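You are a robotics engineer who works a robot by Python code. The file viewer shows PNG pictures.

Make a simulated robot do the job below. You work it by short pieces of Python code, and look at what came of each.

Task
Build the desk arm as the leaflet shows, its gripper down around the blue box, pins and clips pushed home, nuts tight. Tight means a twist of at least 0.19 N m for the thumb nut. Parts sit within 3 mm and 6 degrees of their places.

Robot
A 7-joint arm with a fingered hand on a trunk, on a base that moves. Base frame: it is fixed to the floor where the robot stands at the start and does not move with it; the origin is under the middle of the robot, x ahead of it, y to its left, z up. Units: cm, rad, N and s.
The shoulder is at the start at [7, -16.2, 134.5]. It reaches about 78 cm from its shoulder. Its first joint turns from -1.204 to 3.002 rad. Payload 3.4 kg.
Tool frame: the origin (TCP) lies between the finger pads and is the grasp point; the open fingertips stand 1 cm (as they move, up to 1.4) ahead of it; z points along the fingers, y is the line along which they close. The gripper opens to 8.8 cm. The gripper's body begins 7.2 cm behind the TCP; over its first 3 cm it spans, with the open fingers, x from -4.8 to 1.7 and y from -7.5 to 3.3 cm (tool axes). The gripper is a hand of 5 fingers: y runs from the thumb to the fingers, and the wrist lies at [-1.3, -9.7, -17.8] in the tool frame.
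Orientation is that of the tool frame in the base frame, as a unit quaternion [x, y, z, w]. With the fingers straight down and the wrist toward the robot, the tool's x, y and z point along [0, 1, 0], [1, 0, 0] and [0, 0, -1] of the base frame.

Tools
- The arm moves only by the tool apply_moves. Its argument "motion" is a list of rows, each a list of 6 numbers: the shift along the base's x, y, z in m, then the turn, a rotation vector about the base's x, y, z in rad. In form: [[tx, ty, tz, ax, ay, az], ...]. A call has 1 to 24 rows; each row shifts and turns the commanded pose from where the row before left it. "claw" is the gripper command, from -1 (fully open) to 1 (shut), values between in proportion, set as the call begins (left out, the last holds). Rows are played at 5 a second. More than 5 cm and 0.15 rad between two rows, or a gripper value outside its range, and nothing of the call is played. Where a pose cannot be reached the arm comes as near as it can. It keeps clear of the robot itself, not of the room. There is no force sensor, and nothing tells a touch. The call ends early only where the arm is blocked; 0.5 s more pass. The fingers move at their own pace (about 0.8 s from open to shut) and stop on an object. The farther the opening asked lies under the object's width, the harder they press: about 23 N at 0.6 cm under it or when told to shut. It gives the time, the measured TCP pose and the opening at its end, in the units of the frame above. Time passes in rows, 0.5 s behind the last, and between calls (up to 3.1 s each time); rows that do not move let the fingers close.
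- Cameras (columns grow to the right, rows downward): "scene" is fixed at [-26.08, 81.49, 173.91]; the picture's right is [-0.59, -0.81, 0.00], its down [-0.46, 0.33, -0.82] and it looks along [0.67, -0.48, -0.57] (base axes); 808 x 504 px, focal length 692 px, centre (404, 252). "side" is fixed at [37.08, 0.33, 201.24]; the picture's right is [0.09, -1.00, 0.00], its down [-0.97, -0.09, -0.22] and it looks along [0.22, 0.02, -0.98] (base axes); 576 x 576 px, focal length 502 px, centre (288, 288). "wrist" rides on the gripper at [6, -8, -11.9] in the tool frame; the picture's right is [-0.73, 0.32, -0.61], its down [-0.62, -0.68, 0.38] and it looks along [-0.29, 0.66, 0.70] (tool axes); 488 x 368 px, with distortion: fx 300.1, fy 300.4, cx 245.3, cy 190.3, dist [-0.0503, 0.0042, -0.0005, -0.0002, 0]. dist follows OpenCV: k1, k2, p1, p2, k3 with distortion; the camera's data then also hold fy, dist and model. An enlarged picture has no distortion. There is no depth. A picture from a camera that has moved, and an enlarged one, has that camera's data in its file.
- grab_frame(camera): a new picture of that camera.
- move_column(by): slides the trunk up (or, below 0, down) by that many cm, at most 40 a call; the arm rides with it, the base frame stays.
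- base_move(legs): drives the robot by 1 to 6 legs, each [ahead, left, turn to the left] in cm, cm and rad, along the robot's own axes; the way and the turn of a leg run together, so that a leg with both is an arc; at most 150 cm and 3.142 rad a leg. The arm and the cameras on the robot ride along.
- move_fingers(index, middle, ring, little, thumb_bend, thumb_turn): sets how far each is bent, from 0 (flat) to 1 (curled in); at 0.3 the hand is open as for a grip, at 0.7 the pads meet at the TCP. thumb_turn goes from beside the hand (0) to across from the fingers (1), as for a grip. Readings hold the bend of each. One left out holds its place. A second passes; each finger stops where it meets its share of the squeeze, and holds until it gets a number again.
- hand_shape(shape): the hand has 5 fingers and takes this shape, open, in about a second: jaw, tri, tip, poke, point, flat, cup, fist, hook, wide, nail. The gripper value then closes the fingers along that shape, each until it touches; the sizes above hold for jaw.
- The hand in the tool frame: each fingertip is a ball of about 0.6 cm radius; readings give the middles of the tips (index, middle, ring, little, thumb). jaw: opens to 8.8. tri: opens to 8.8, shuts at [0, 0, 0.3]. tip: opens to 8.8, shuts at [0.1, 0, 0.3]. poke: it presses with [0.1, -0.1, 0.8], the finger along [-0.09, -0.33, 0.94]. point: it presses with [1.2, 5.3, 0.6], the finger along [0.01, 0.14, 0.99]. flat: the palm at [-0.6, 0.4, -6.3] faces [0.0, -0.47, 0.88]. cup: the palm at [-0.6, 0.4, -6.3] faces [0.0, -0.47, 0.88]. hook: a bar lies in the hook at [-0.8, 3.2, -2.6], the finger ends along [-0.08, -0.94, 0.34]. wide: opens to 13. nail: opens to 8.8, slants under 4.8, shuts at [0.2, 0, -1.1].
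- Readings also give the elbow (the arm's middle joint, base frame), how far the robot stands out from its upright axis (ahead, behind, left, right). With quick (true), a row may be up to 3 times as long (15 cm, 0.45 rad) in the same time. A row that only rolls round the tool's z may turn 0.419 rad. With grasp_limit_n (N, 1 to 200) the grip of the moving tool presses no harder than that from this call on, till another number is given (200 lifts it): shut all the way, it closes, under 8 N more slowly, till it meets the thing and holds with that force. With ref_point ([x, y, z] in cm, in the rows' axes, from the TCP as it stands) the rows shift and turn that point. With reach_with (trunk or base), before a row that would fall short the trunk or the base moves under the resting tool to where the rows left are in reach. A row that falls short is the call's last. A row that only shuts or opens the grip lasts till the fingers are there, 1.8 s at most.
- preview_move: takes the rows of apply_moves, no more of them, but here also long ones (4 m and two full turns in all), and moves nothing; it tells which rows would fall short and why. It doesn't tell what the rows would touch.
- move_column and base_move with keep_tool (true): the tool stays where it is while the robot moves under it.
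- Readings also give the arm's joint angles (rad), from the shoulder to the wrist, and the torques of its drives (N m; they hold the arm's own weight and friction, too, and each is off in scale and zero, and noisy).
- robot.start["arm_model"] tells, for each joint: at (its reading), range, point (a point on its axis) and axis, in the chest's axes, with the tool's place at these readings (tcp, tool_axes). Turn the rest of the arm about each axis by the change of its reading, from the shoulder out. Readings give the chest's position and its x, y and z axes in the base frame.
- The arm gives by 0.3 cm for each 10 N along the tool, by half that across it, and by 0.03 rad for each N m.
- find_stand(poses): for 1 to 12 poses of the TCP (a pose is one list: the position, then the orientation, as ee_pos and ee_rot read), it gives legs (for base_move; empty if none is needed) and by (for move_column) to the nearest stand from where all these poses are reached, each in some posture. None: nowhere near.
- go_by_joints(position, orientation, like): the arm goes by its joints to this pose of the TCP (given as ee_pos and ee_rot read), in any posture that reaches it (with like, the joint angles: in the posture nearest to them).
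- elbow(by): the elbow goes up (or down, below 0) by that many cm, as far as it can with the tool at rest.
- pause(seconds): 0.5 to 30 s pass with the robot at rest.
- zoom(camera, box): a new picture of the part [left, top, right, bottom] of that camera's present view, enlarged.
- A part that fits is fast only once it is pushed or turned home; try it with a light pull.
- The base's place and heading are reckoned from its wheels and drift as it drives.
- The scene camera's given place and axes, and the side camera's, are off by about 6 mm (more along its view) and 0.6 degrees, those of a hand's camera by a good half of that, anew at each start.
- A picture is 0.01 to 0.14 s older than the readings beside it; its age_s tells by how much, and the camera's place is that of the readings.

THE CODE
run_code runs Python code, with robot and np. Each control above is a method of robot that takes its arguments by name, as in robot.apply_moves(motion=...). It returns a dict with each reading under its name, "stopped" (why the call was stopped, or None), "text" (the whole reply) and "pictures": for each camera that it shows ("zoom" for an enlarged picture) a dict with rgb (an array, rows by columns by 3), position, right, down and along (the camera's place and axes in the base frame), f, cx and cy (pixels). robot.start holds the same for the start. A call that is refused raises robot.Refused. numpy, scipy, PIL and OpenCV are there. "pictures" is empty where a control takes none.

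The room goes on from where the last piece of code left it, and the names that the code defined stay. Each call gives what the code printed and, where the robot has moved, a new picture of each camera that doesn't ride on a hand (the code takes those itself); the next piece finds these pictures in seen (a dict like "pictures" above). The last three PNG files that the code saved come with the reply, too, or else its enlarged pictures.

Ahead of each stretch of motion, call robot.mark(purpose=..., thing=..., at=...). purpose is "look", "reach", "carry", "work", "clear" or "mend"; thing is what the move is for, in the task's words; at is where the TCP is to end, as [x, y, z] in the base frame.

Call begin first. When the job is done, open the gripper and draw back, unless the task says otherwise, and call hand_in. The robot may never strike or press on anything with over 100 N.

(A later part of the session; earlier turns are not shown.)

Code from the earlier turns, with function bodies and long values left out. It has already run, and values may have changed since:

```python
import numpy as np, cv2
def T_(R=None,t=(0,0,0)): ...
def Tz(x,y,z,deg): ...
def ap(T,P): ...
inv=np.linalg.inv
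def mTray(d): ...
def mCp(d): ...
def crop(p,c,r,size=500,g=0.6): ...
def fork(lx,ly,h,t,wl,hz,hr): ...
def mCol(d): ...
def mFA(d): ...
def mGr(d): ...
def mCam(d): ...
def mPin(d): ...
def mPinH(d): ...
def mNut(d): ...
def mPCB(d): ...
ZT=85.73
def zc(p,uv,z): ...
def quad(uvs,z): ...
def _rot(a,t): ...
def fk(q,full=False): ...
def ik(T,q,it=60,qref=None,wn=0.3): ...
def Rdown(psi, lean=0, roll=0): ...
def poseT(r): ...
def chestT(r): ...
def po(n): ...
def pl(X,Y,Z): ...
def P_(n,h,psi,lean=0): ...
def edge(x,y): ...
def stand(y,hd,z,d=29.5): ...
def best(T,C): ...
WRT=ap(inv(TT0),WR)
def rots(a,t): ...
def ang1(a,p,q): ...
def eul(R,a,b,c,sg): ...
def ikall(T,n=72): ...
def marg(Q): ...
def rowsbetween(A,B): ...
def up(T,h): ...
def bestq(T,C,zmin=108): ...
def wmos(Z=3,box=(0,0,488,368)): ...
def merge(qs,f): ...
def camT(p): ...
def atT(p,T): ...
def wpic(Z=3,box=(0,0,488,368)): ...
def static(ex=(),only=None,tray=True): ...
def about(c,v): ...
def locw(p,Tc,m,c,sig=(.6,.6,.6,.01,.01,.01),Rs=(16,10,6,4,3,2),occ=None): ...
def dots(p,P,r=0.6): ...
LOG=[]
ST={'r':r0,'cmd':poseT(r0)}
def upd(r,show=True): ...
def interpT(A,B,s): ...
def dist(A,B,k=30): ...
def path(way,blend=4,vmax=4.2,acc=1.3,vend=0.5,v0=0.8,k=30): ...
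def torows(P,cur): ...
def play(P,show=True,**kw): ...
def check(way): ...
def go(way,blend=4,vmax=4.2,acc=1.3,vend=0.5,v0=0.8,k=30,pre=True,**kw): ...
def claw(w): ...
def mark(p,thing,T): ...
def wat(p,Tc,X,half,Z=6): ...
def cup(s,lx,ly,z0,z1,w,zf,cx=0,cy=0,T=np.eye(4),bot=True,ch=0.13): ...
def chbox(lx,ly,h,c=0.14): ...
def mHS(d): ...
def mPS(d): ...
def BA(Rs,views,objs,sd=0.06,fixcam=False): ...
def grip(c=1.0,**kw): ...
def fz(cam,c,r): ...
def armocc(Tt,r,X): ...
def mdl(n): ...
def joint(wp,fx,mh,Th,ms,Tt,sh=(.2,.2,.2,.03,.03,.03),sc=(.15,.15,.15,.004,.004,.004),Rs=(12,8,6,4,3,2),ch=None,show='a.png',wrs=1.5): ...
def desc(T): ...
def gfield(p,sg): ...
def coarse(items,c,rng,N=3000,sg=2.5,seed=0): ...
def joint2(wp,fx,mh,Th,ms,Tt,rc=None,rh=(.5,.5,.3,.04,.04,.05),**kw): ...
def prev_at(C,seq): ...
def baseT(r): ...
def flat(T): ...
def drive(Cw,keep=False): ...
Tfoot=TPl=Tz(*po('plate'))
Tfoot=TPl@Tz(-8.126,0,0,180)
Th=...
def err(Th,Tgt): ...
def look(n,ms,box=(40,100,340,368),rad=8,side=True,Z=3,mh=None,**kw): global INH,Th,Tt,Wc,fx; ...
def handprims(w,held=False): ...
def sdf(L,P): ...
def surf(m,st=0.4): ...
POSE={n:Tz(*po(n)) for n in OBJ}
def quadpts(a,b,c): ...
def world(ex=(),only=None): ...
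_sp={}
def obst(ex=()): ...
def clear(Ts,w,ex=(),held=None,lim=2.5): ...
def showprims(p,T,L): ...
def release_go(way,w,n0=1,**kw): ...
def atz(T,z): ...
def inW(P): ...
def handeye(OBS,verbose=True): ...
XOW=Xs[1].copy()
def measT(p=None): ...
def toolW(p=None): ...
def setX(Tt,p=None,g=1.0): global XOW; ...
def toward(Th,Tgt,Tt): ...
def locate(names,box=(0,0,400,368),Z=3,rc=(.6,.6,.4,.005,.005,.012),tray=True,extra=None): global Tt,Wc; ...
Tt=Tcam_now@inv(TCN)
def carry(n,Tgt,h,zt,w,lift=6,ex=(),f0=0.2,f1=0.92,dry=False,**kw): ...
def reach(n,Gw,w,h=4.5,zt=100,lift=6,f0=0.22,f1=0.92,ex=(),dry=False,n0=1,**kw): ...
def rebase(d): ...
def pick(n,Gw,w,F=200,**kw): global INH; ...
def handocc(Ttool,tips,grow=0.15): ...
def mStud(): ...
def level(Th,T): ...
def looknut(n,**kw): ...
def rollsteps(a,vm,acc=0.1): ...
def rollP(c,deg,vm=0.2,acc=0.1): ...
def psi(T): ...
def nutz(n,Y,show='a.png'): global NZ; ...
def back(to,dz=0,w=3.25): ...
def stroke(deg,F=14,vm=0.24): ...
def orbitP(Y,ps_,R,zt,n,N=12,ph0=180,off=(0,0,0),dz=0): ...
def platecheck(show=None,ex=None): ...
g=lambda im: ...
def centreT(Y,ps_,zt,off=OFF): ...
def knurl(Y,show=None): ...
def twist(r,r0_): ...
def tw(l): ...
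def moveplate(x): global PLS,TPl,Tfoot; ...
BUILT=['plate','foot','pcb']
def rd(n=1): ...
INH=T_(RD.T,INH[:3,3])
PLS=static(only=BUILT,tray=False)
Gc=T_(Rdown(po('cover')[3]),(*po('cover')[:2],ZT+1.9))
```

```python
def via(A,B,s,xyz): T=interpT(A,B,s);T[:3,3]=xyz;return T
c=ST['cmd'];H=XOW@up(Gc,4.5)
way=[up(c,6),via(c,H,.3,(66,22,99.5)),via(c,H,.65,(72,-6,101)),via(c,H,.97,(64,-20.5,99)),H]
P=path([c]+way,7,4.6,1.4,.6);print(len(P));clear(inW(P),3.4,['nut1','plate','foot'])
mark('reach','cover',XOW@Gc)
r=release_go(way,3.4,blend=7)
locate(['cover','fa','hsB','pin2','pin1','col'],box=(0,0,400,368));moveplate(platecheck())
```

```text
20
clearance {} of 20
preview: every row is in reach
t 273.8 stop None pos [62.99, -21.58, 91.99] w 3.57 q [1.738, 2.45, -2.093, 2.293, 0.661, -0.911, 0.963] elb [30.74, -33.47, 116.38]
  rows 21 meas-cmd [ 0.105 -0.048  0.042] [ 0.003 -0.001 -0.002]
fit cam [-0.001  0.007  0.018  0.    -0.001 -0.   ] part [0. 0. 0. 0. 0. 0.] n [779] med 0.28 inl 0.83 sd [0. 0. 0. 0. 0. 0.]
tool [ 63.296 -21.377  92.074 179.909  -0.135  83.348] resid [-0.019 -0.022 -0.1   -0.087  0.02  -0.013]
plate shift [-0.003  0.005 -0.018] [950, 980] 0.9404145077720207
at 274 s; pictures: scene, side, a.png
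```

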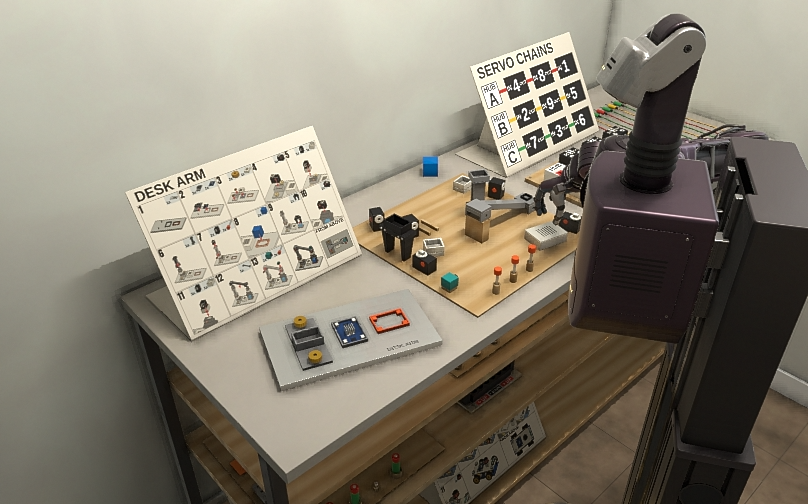

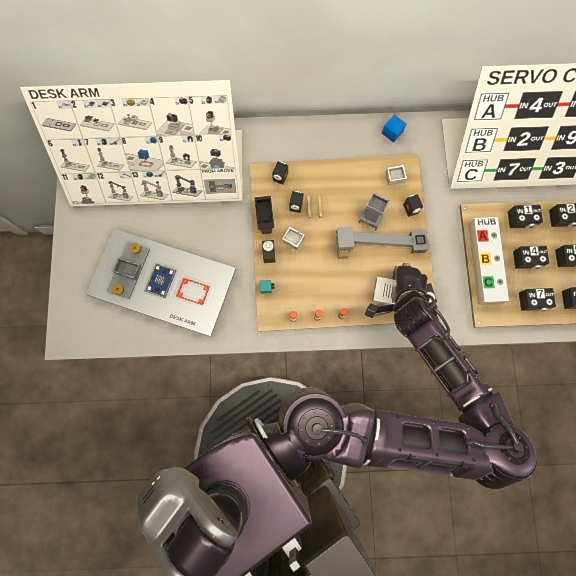

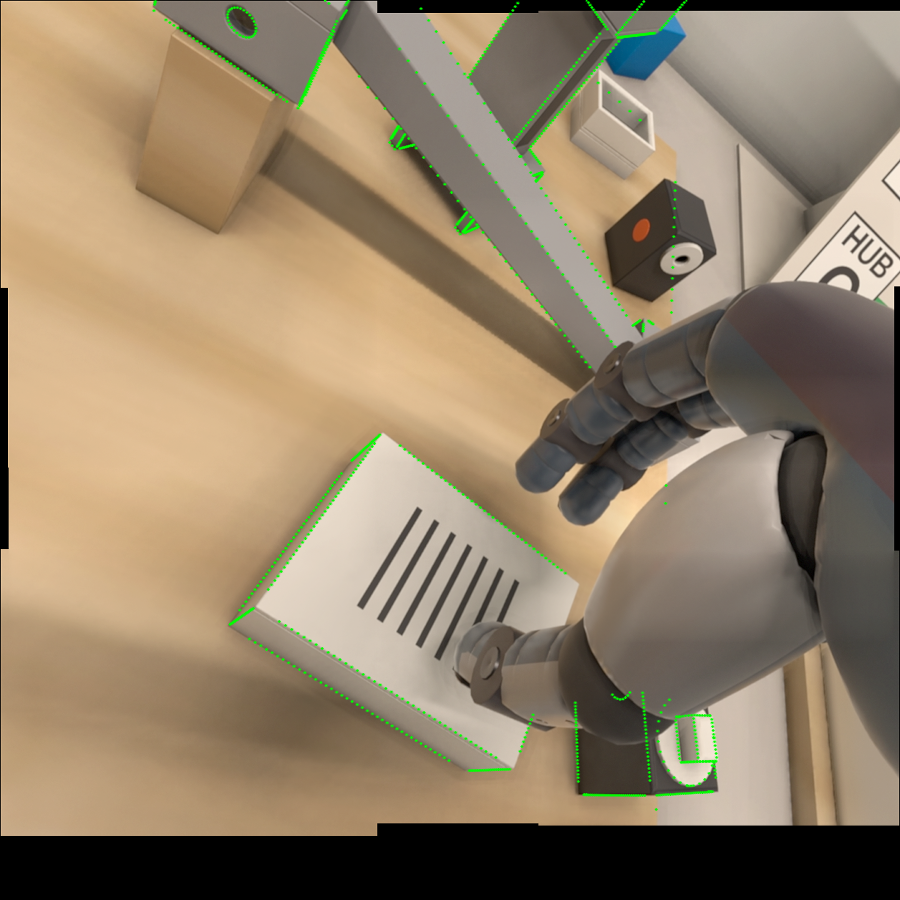

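```python
r=pick('cover',Gc,7.4,200)
look('cover',static(only=['fa','hsB','col']),box=(60,60,380,368),rad=6,side=True,rc=None,sc=(.07,.07,.07,.002,.002,.002));print(desc(Th),desc(POSE['cover']))
Tcov=TPl@Tz(0,0,0.05,180)
c=ST['cmd'];H=XOW@up(Tcov,2.3)@inv(INH);print(psi(H))
way=[up(c,9),via(c,H,.3,(71,-8,102)),via(c,H,.6,(68,14,101)),via(c,H,.95,(*H[:2,3],96)),H]
P=path([c]+way,7,4.6,1.4,.6);print(len(P));clear(inW(P),5.7,['cover'],held=mdl('cover').moved(INH));check(way)
```

```text
preview: every row is in reach
t 275.0 stop None pos [62.92, -21.35, 87.42] w 7.32 q [1.677, 2.349, -2.269, 2.217, 0.431, -0.773, 1.213] elb [33.38, -34.1, 117.45]
  rows 4 meas-cmd [ 0.109  0.061 -0.085] [ 0.004 -0.004 -0.002]
t 276.3 stop None pos [62.95, -21.4, 87.41] w 5.2 q [1.679, 2.347, -2.269, 2.213, 0.433, -0.773, 1.211] elb [33.33, -33.65, 117.41]
  tips [[0.67, 3.16, 0.32], [-0.73, 3.15, 0.32], [-2.06, -0.61, -4.9], [-2.99, -0.7, -5.33], [0.0, -3.17, 0.33]]
fit cam [-0.092 -0.041 -0.115  0.    -0.     0.001] part [0.055 0.031 0.103 0.004 0.006 0.003] n [164, 177, 224, 130] med 0.30 inl 0.84 sd [0.012 0.01  0.017 0.002 0.003 0.002]
in hand [ -0.065  -0.01    1.746 179.703  -0.184  89.665] was [  0.      0.      1.901 180.      0.     90.   ]
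tool-XOW residual [-0.092 -0.041 -0.115]
[ 63.219 -21.266  85.712   0.066  -0.017  -6.21 ] [ 63.219 -21.26   85.729   0.      0.     -6.48 ]
75.61115321158671
18
clearance {'hsB': (2.02, 0), 'foot': (1.83, 17), 'pcb': (0.77, 17), 'plate': (1.59, 17)} of 18
preview: every row is in reach
at 276 s; pictures: scene, side, a.png
```

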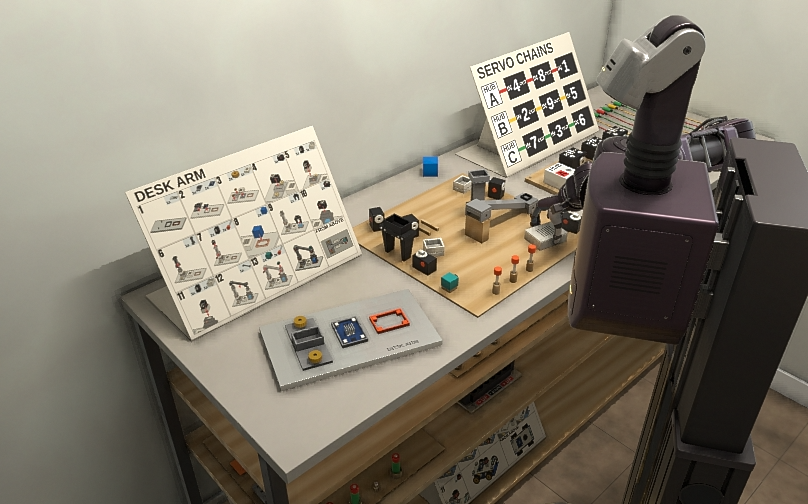

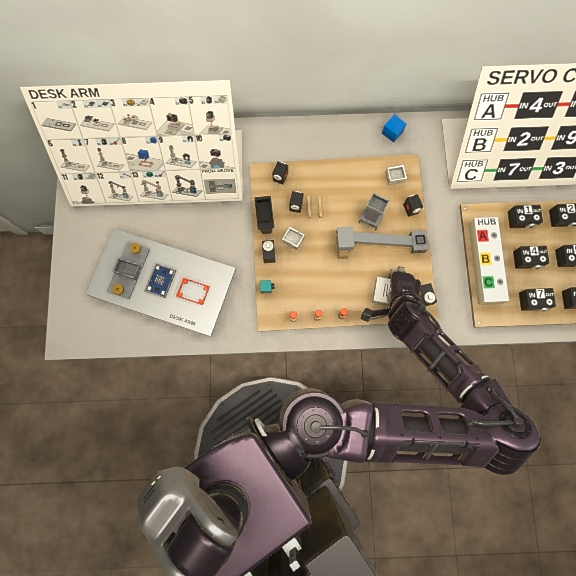

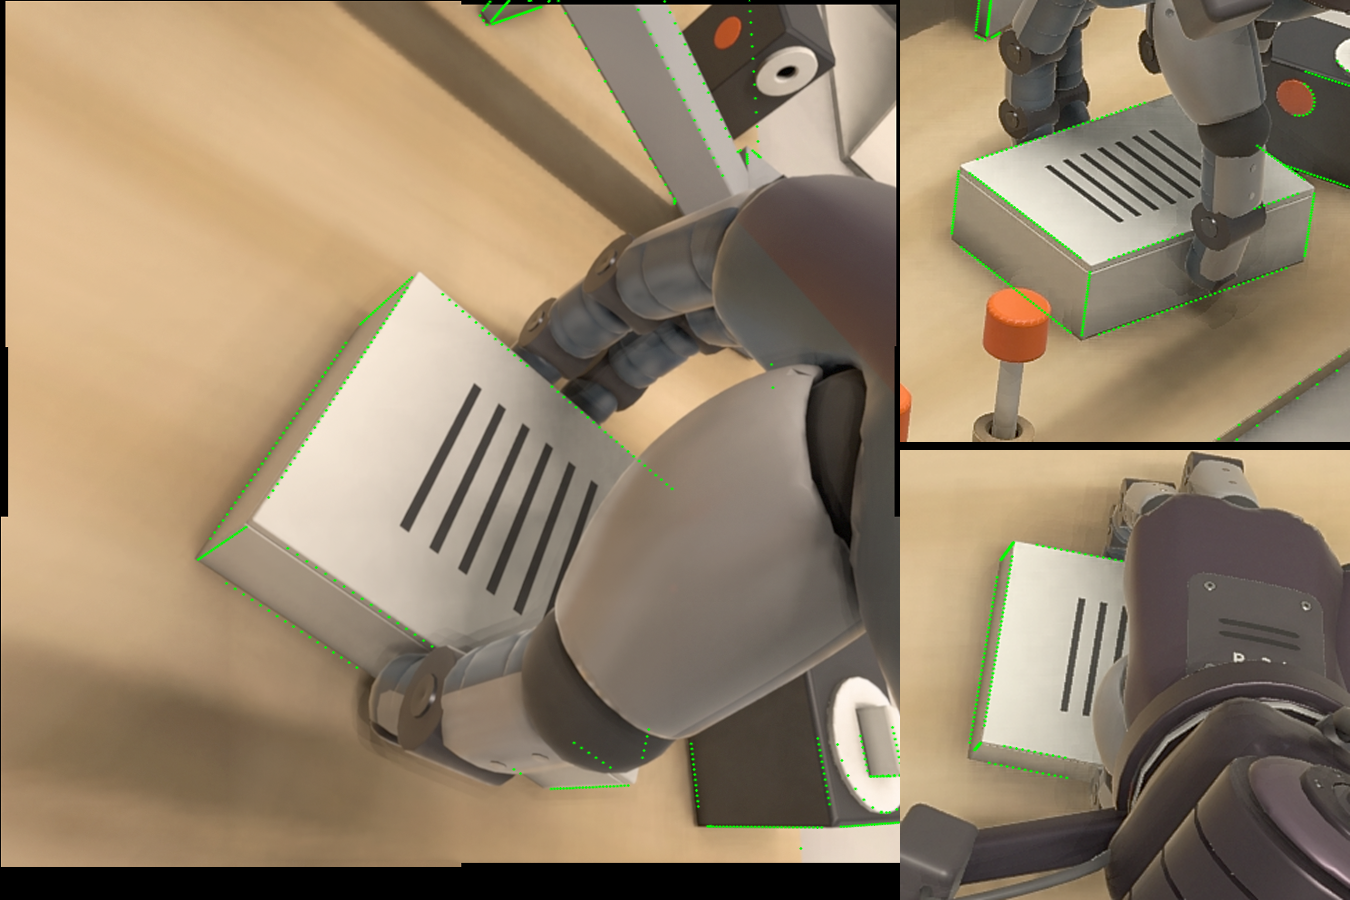

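```python
H=XOW@up(Tcov,1.5)@inv(INH);way[-1]=H;way.insert(-1,up(H,2.5))
mark('carry','cover',XOW@Tcov@inv(INH))
r=go(way,blend=7,vmax=4.6,acc=1.4)
look('cover',PLS,box=(0,40,380,368),rad=7);err(Th,Tcov)
```

```text
preview: every row is in reach
t 281.2 stop None pos [61.79, 32.35, 89.54] w 4.39 q [1.222, 0.737, -1.604, 1.822, 0.857, -0.826, 0.675] elb [63.47, -2.92, 113.31]
  rows 19 meas-cmd [ 0.162  0.066 -0.143] [ 0.003  0.001 -0.004]
fit cam [-0.009  0.014 -0.021  0.    -0.002 -0.001] part [-0.001 -0.011  0.023 -0.001  0.     0.   ] n [535, 177, 167, 104] med 0.27 inl 0.92 sd [0.008 0.009 0.018 0.003 0.003 0.002]
in hand [  -0.084    0.08     1.775 -179.56    -0.131   89.253] was [ -0.065  -0.01    1.746 179.703  -0.184  89.665]
tool-XOW residual [-0.065 -0.03  -0.066]
error in target frame (cm,deg) [ 0.138 -0.1    1.283  0.765 -0.363  0.167]
at 281 s; pictures: scene, side, a.png
```

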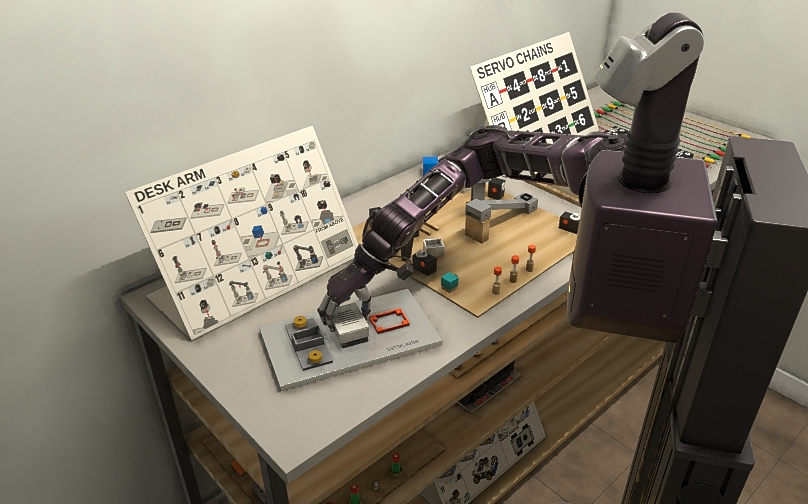

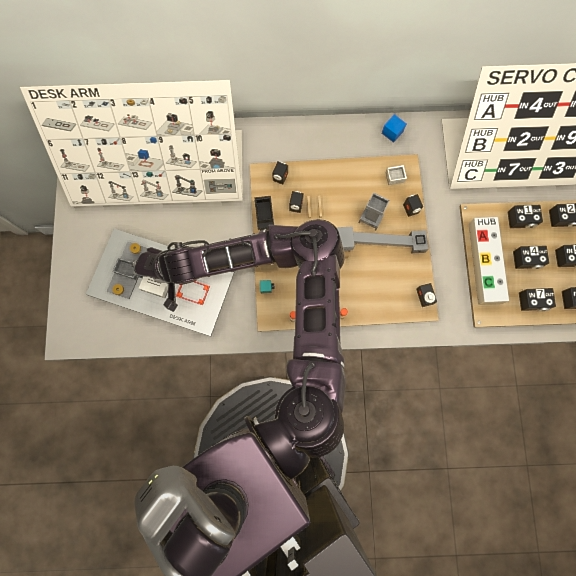

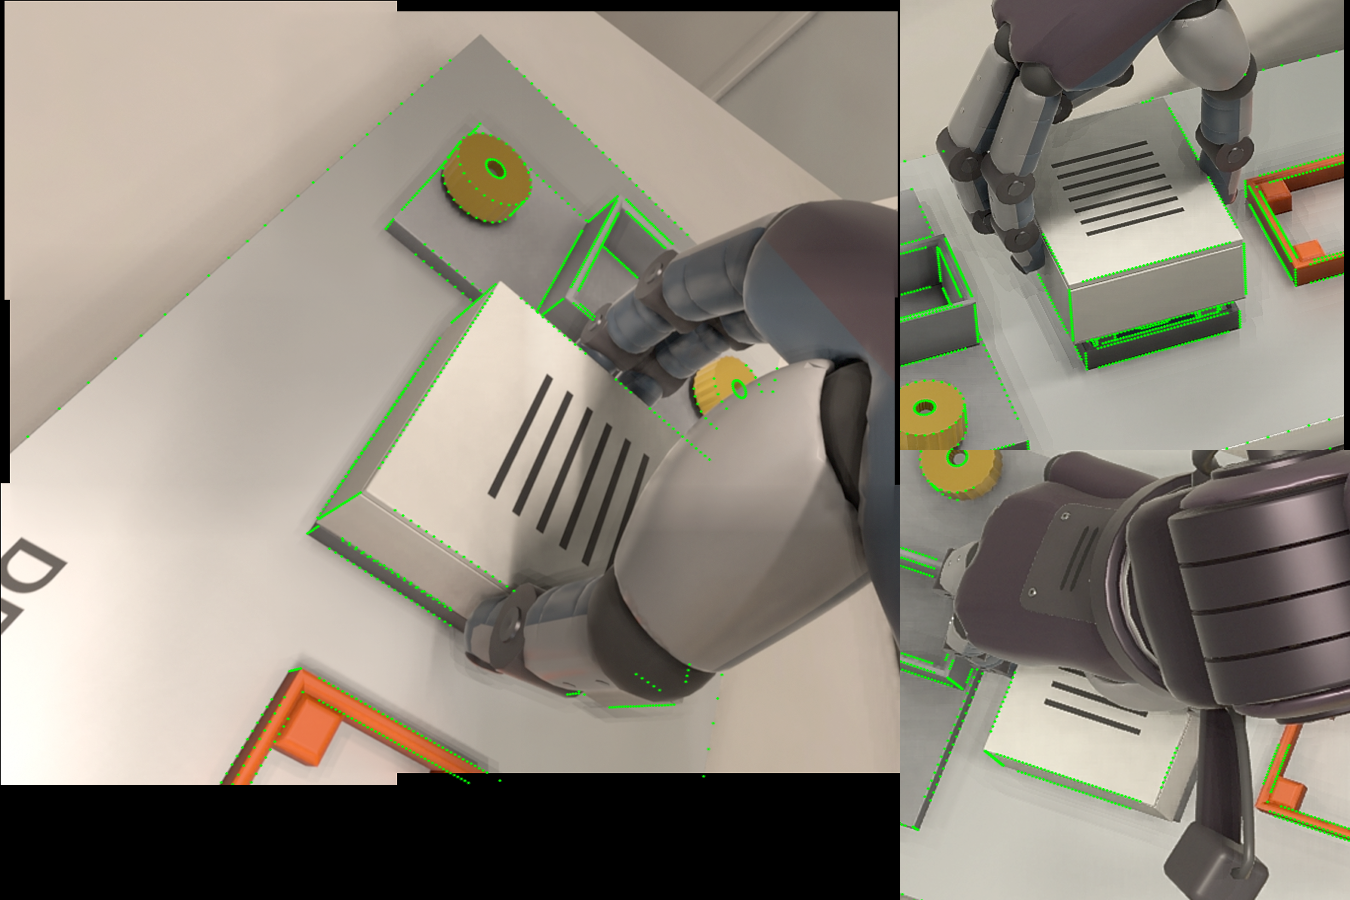

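```python
def force(r,rb):
    q=np.array(r['joint angles']);F,Pj,A=fk(q,True);Rc=chestT(r)[:3,:3]
    J=np.vstack([Rc@np.cross(A,F[:3,3]-Pj).T/100,Rc@A.T]);sg=np.array([.6,.6,.35,.4,.1,.1,.05])
    d=np.array(r['joint torques'])-np.array(rb['joint torques']);Aq=J.T/sg[:,None];pr=np.diag(1/np.array([30,30,30,.15,.15,.15])**2)
    w=inv(Aq.T@Aq+pr)@Aq.T@(d/sg);print('force on things (N)',w[:3].round(1),'moment',w[3:].round(2));return w
def insert(Tgt,h,d,step=0.3):
    global RB,NC
    RB=ST['r'];N=toward(Th,up(Tgt,h),Tt);NC=up(N,-h);n=int(np.ceil((h+d)/step))
    r=play([interpT(ST['cmd'],N,.7),N]+[up(N,-(h+d)*k/n) for k in range(1,n+1)]);force(r,RB);return r
def press(d,step=0.15):
    c=ST['cmd'];t=up(NC,-d);n=max(1,int(np.ceil(abs(c[2,3]-t[2,3])/step)));r=play([interpT(c,t,k/n) for k in range(1,n+1)]);force(r,RB);return r
r=insert(Tcov,1.0,0.15)
look('cover',PLS,box=(0,40,380,368),rad=7,rh=(.2,.2,.8,.03,.03,.03));err(Th,Tcov)
```

```text
t 282.7 stop None pos [61.54, 32.06, 88.21] w 4.39 q [1.194, 0.726, -1.607, 1.812, 0.813, -0.822, 0.689] elb [63.58, -2.8, 112.05]
  rows 6 meas-cmd [ 0.063 -0.132 -0.04 ] [ 0.005  0.001 -0.001]
force on things (N) [-1.2 -0.9 -2.5] moment [-0.01  0.    0.09]
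fit cam [ 0.002  0.012 -0.015  0.    -0.002  0.   ] part [-0.001 -0.005  0.03  -0.003 -0.005  0.004] n [485, 185, 172, 106] med 0.30 inl 0.91 sd [0.007 0.01  0.017 0.003 0.003 0.002]
in hand [ -0.111   0.075   1.724 178.701  -0.139  89.407] was [  -0.084    0.08     1.775 -179.56    -0.131   89.253]
tool-XOW residual [-0.019  0.06   0.019]
error in target frame (cm,deg) [-0.039  0.02   0.101 -1.679 -0.008 -0.025]
at 283 s; pictures: scene, side, a.png
```

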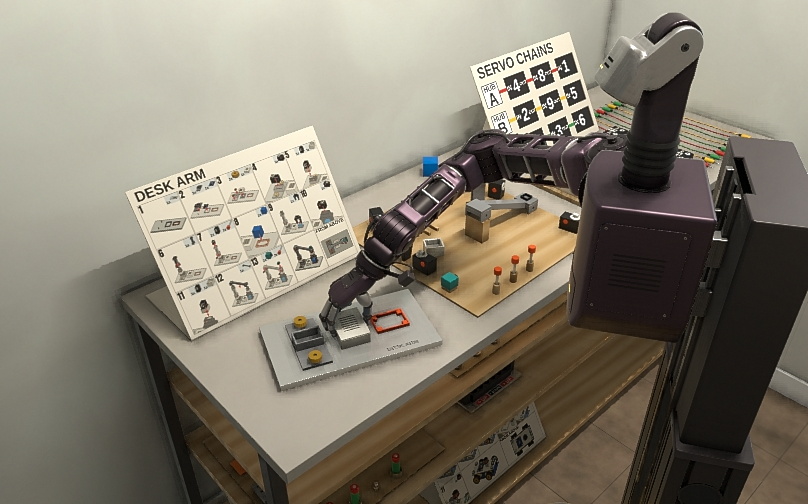

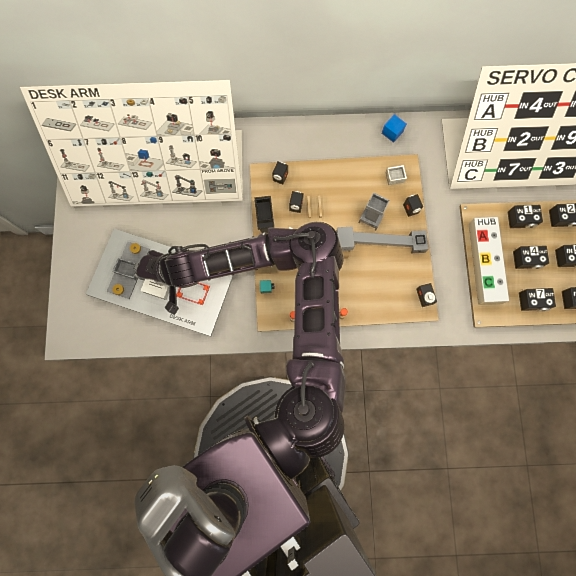

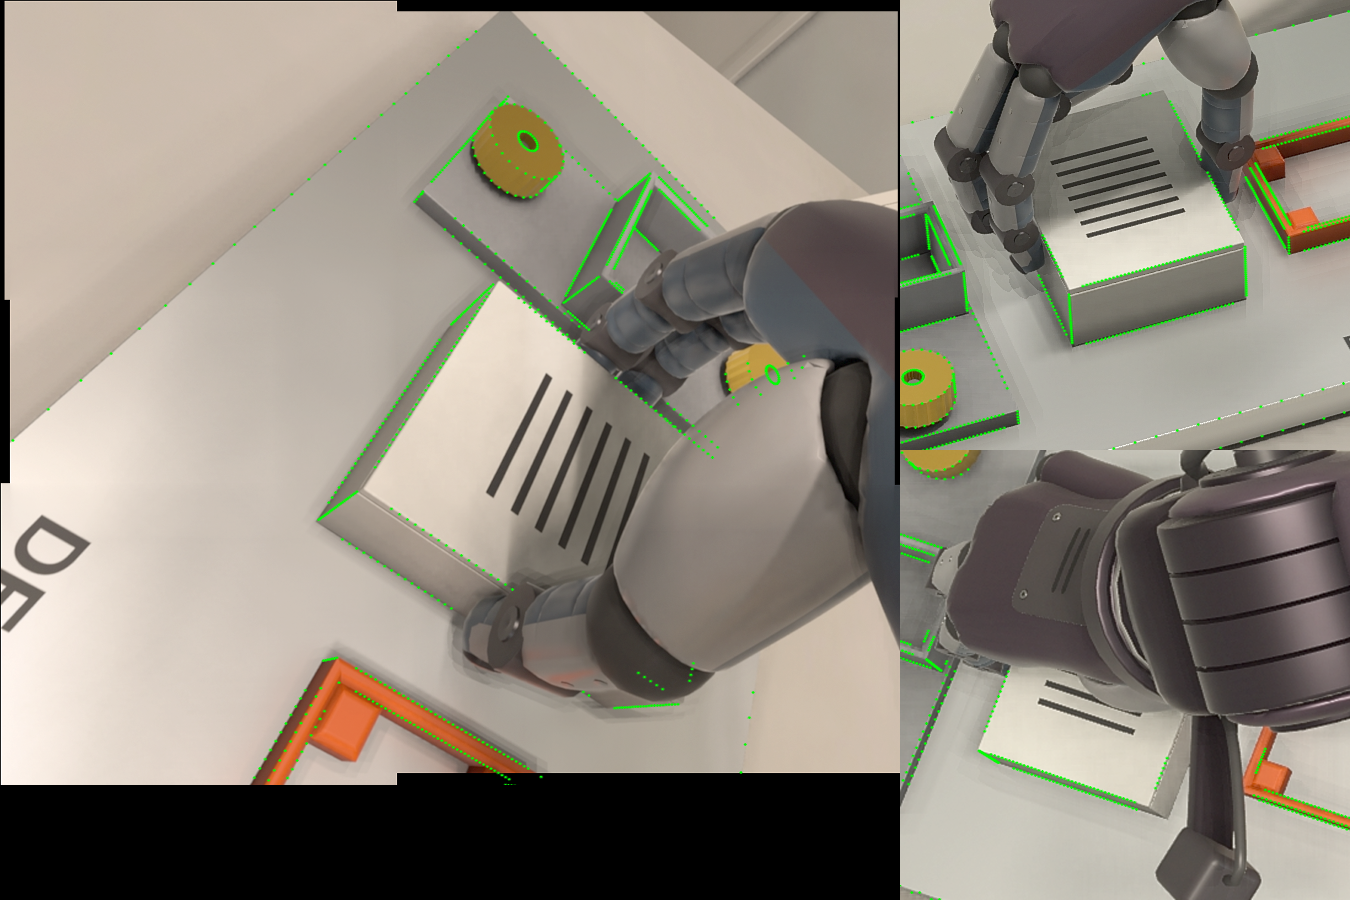

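```python
mark('work','cover',up(NC,-0.6))
r=press(0.6)
look('cover',PLS,box=(0,40,380,368),rad=7,rh=(.2,.2,.4,.03,.03,.03));err(Th,Tcov)
```

```text
t 283.3 stop None pos [61.63, 32.1, 88.17] w 4.39 q [1.19, 0.724, -1.607, 1.806, 0.81, -0.819, 0.691] elb [63.41, -2.53, 112.1]
  rows 3 meas-cmd [ 0.153 -0.092  0.37 ] [ 0.007  0.001 -0.001]
force on things (N) [-2.4  2.5 -9.5] moment [-0.1  -0.08 -0.06]
fit cam [ 0.006  0.009 -0.036  0.002 -0.001  0.001] part [ 0.001 -0.015  0.023 -0.002 -0.     0.001] n [477, 182, 168, 108] med 0.26 inl 0.93 sd [0.008 0.009 0.017 0.003 0.003 0.002]
in hand [  -0.117    0.07     1.69  -179.784   -0.189   89.281] was [ -0.111   0.075   1.724 178.701  -0.139  89.407]
tool-XOW residual [-0.078  0.053 -0.059]
error in target frame (cm,deg) [ 0.009 -0.01  -0.028 -0.134 -0.127  0.074]
at 283 s; pictures: scene, side, a.png
```

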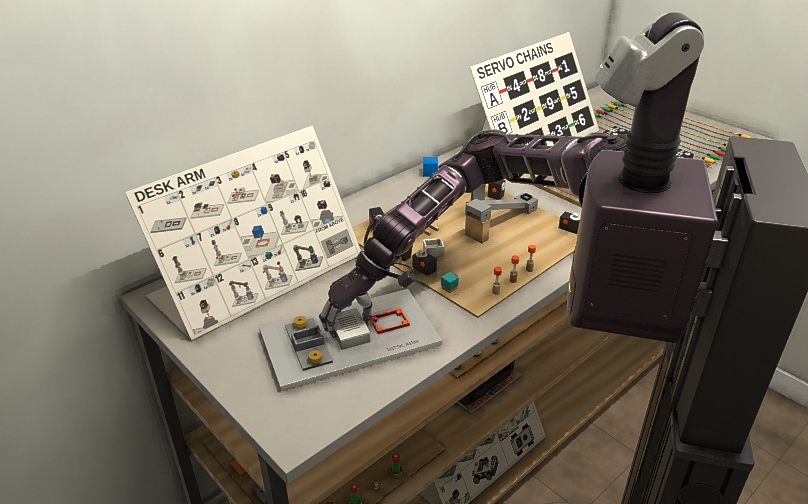

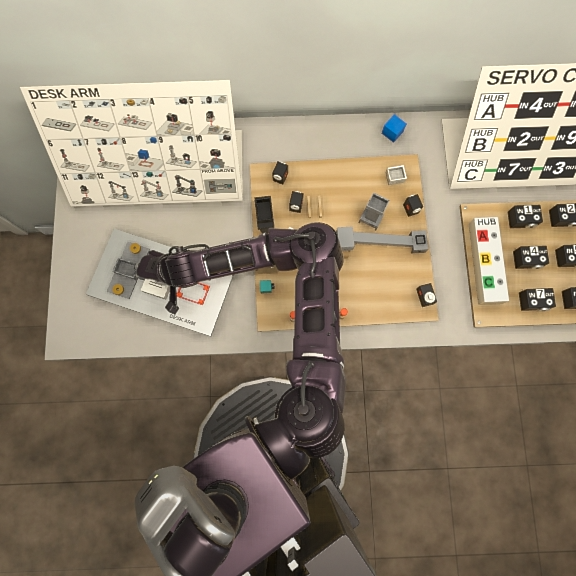

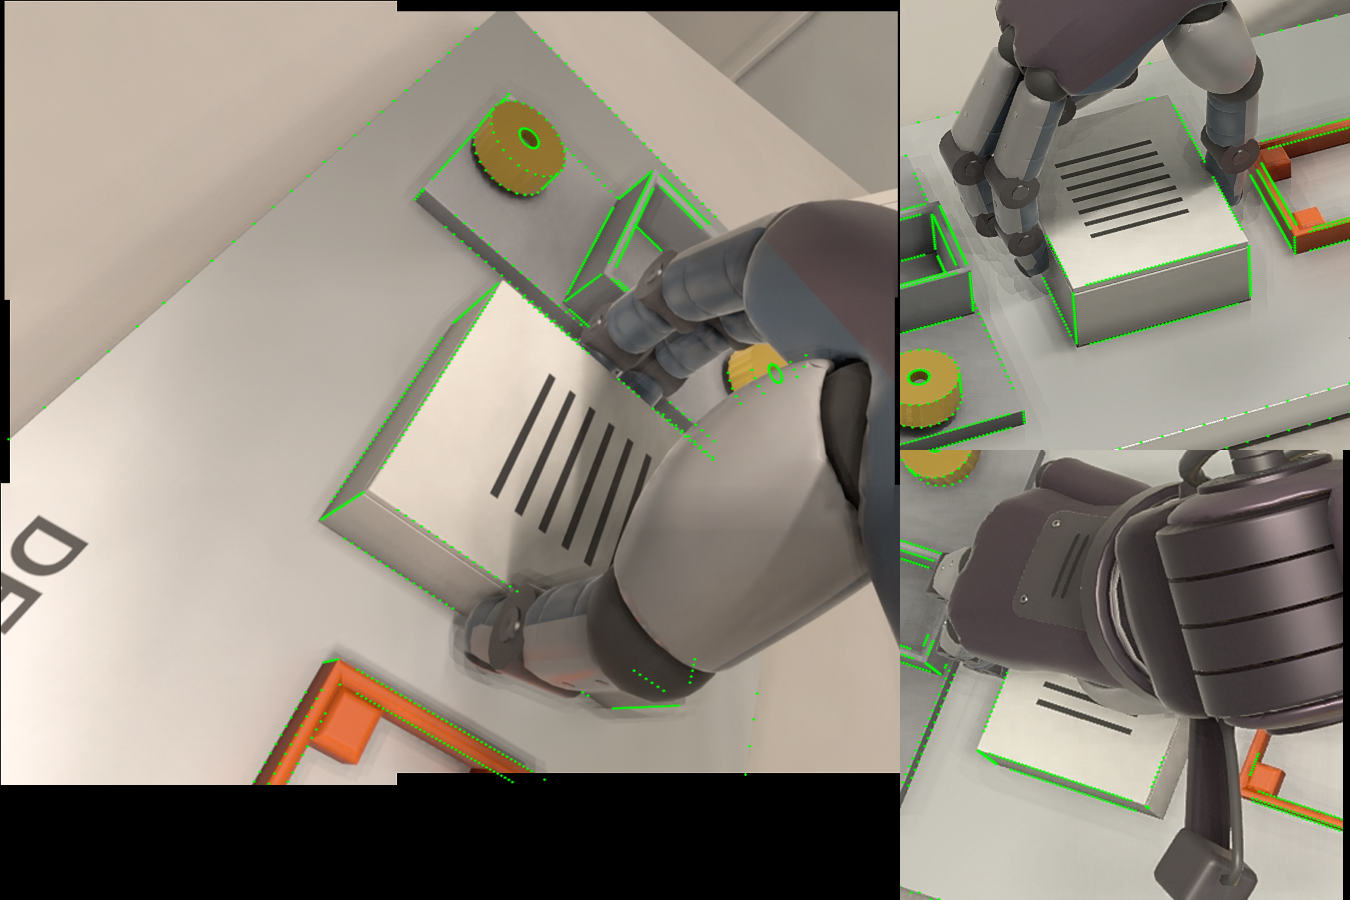

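```python
r=press(-0.25,0.3)
look('cover',PLS,box=(0,40,380,368),rad=7,rh=(.1,.1,.4,.03,.03,.03));err(Th,Tcov)
```

```text
t 284.1 stop None pos [61.58, 32.2, 88.3] w 4.4 q [1.196, 0.726, -1.606, 1.813, 0.819, -0.826, 0.686] elb [63.64, -3.05, 112.14]
  rows 3 meas-cmd [ 0.103  0.008 -0.35 ] [0.002 0.006 0.001]
force on things (N) [-2.5 -1.9  6.6] moment [-0.02  0.03 -0.04]
fit cam [-0.003  0.    -0.02   0.002 -0.002  0.001] part [ 0.004 -0.004  0.013 -0.002  0.     0.001] n [483, 179, 165, 102] med 0.25 inl 0.94 sd [0.008 0.01  0.018 0.003 0.003 0.002]
in hand [  -0.117    0.08     1.777 -179.848    0.163   89.415] was [  -0.117    0.07     1.69  -179.784   -0.189   89.281]
tool-XOW residual [-0.066  0.016 -0.08 ]
error in target frame (cm,deg) [ 0.009 -0.01  -0.028 -0.122 -0.125  0.074]
at 284 s; pictures: scene, side, a.png
```

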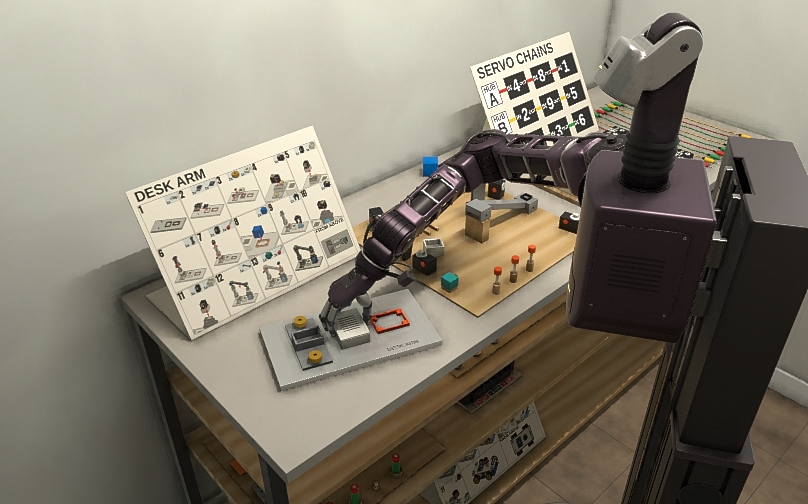

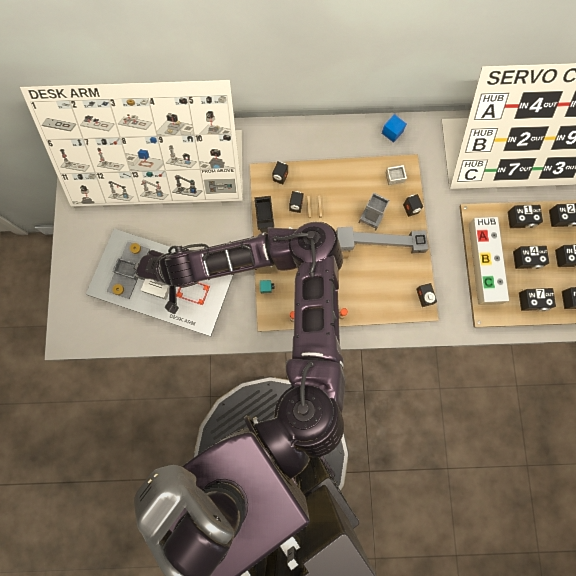

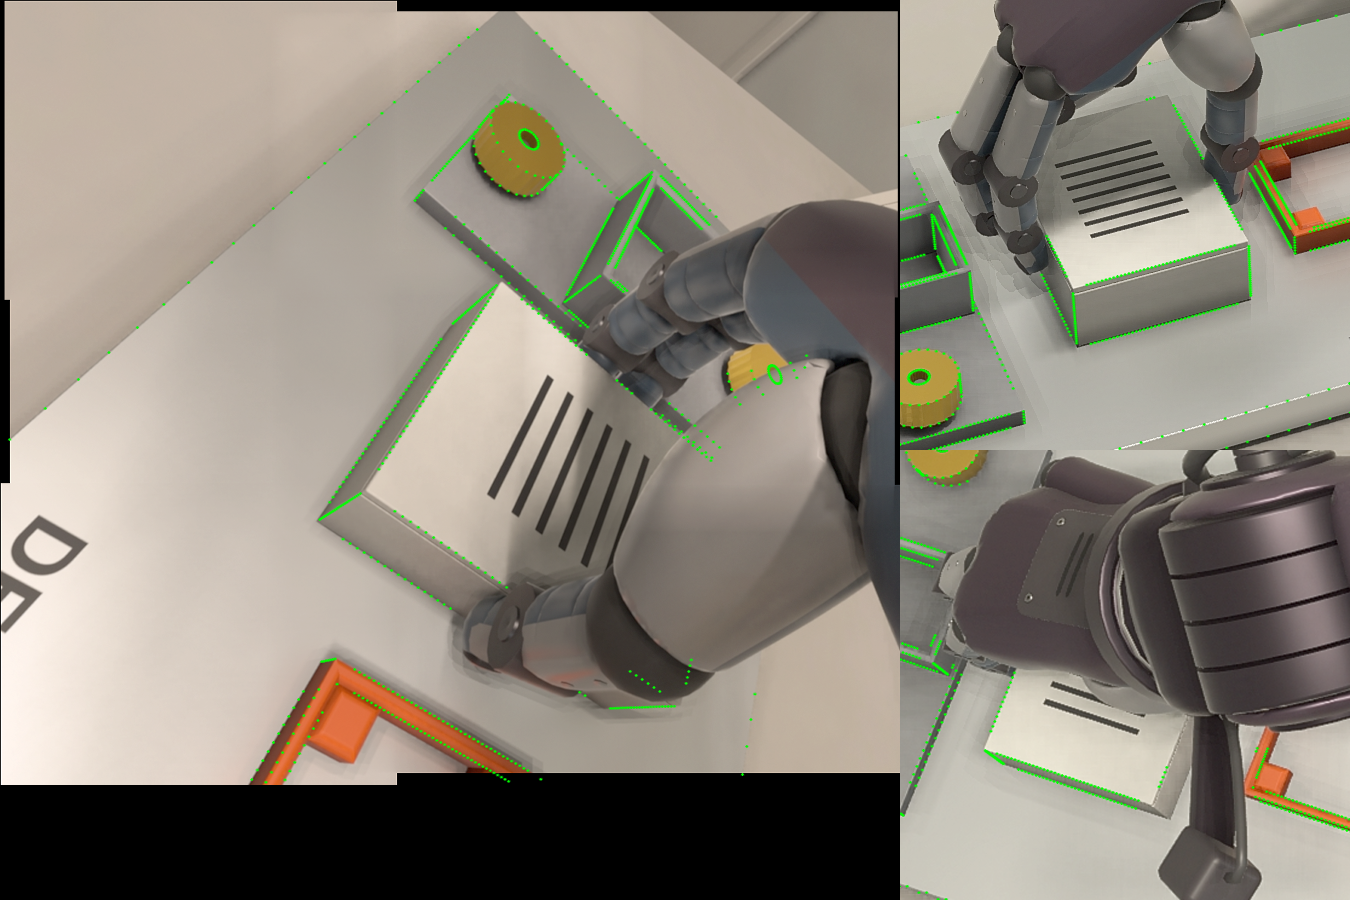

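```python
POSE['cover']=Th.copy();BUILT.append('cover');BUILT.remove('pcb');PLS=static(only=BUILT,tray=False);POSE['pcb']=TPl@Tz(0,0,0.06,0);BUILT2=['pcb']
def moveplate(x):
    global TPl,Tfoot,PLS
    N=TPl@Tz(x[0],x[1],0,x[2]);D=N@inv(TPl);TPl=N
    for n in BUILT+BUILT2: POSE[n]=D@POSE[n]
    Tfoot=POSE['foot'];PLS=static(only=BUILT,tray=False)
_sp.pop('foot')
def tgt(X,z,yaw): return TPl@Tz(X,0,z,yaw)
ThsA=tgt(-8.126,0.62,180)
C=inv(XOW)@chestT(ST['r'])
for ps_,roll,lean in [(9.56,0,0),(99.56,0,0),(99.56,10,0),(99.56,15,0),(99.56,20,0),(99.56,25,0),(99.56,-15,0),(99.56,20,-8),(-80.44,0,0)]:
    Gs=T_(Rdown(ps_,lean,roll),(*po('hsA')[:2],ZT+3.05));Pl_=ThsA@inv(POSE['hsA'])@Gs
    print(ps_,roll,lean,'wrist',ap(Pl_,WRT),'margins',[round(bestq(T,C)[0],2) for T in (Gs,Pl_,up(Pl_,6))],end=' ');clear([up(Gs,h) for h in (0,2,4)],4.2 if ps_!=9.56 else 6,['hsA']);clear(Pl_,4.2,['hsA'])
```

```text
9.56 0 0 wrist [ 62.314  30.713 107.984] margins [np.float64(0.26), np.float64(0.72), np.float64(0.69)] clearance {'cp1': (2.23, 0), 'gr': (-0.73, 0)} of 3
clearance {'foot': (0.21, 0), 'cover': (1.97, 0)} of 1
99.56 0 0 wrist [ 73.046  39.404 107.984] margins [np.float64(0.74), -1, -1] clearance {'cp1': (1.86, 0), 'gr': (-0.35, 0)} of 3
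clearance {'plate': (2.07, 0), 'foot': (0.6, 0), 'nut0': (1.23, 0), 'nut1': (1.41, 0)} of 1
99.56 10 0 wrist [ 73.759  42.389 107.495] margins [np.float64(0.56), -1, -1] clearance {'cp1': (1.86, 0), 'gr': (-0.72, 0)} of 3
clearance {'plate': (2.07, 0), 'foot': (0.6, 0), 'nut0': (1.24, 0), 'nut1': (1.33, 0)} of 1
99.56 15 0 wrist [ 74.106  43.84  107.051] margins [np.float64(0.5), -1, -1] clearance {'cp1': (1.84, 0), 'gr': (-0.79, 0)} of 3
clearance {'plate': (2.08, 0), 'foot': (0.6, 0), 'nut0': (1.25, 0), 'nut1': (1.28, 0)} of 1
99.56 20 0 wrist [ 74.442  45.247 106.479] margins [np.float64(0.43), -1, -1] clearance {'cp1': (1.81, 0), 'gr': (-0.79, 0)} of 3
clearance {'plate': (2.09, 0), 'foot': (0.58, 0), 'nut0': (1.26, 0), 'nut1': (1.24, 0)} of 1
99.56 25 0 wrist [ 74.766  46.601 105.783] margins [np.float64(0.35), -1, -1] clearance {'cp1': (1.73, 0), 'gr': (-1.19, 0)} of 3
clearance {'plate': (2.08, 0), 'foot': (0.56, 0), 'nut0': (1.27, 0), 'nut1': (1.2, 0)} of 1
99.56 -15 0 wrist [ 71.965  34.883 107.706] margins [np.float64(0.61), np.float64(0.29), np.float64(0.28)] clearance {'cp1': (1.79, 0), 'gr': (0.85, 0)} of 3
clearance {'plate': (2.08, 0), 'foot': (0.6, 0), 'nut0': (1.23, 0), 'nut1': (1.29, 0)} of 1
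99.56 20 -8 wrist [ 72.147  45.796 107.668] margins [np.float64(0.42), -1, -1] clearance {'cp1': (1.99, 0), 'gr': (-0.96, 0)} of 3
clearance {'plate': (2.0, 0), 'foot': (0.31, 0), 'nut0': (1.54, 0), 'nut1': (1.1, 0)} of 1
-80.44 0 0 wrist [ 53.623  41.445 107.984] margins [np.float64(-0.03), np.float64(0.16), np.float64(0.14)] clearance {'cp1': (1.42, 0), 'gr': (2.46, 0)} of 3
clearance {'plate': (2.07, 0), 'foot': (0.6, 0), 'nut0': (1.4, 0), 'nut1': (1.2, 0)} of 1
at 284 s; pictures: none, as the robot has not moved
```

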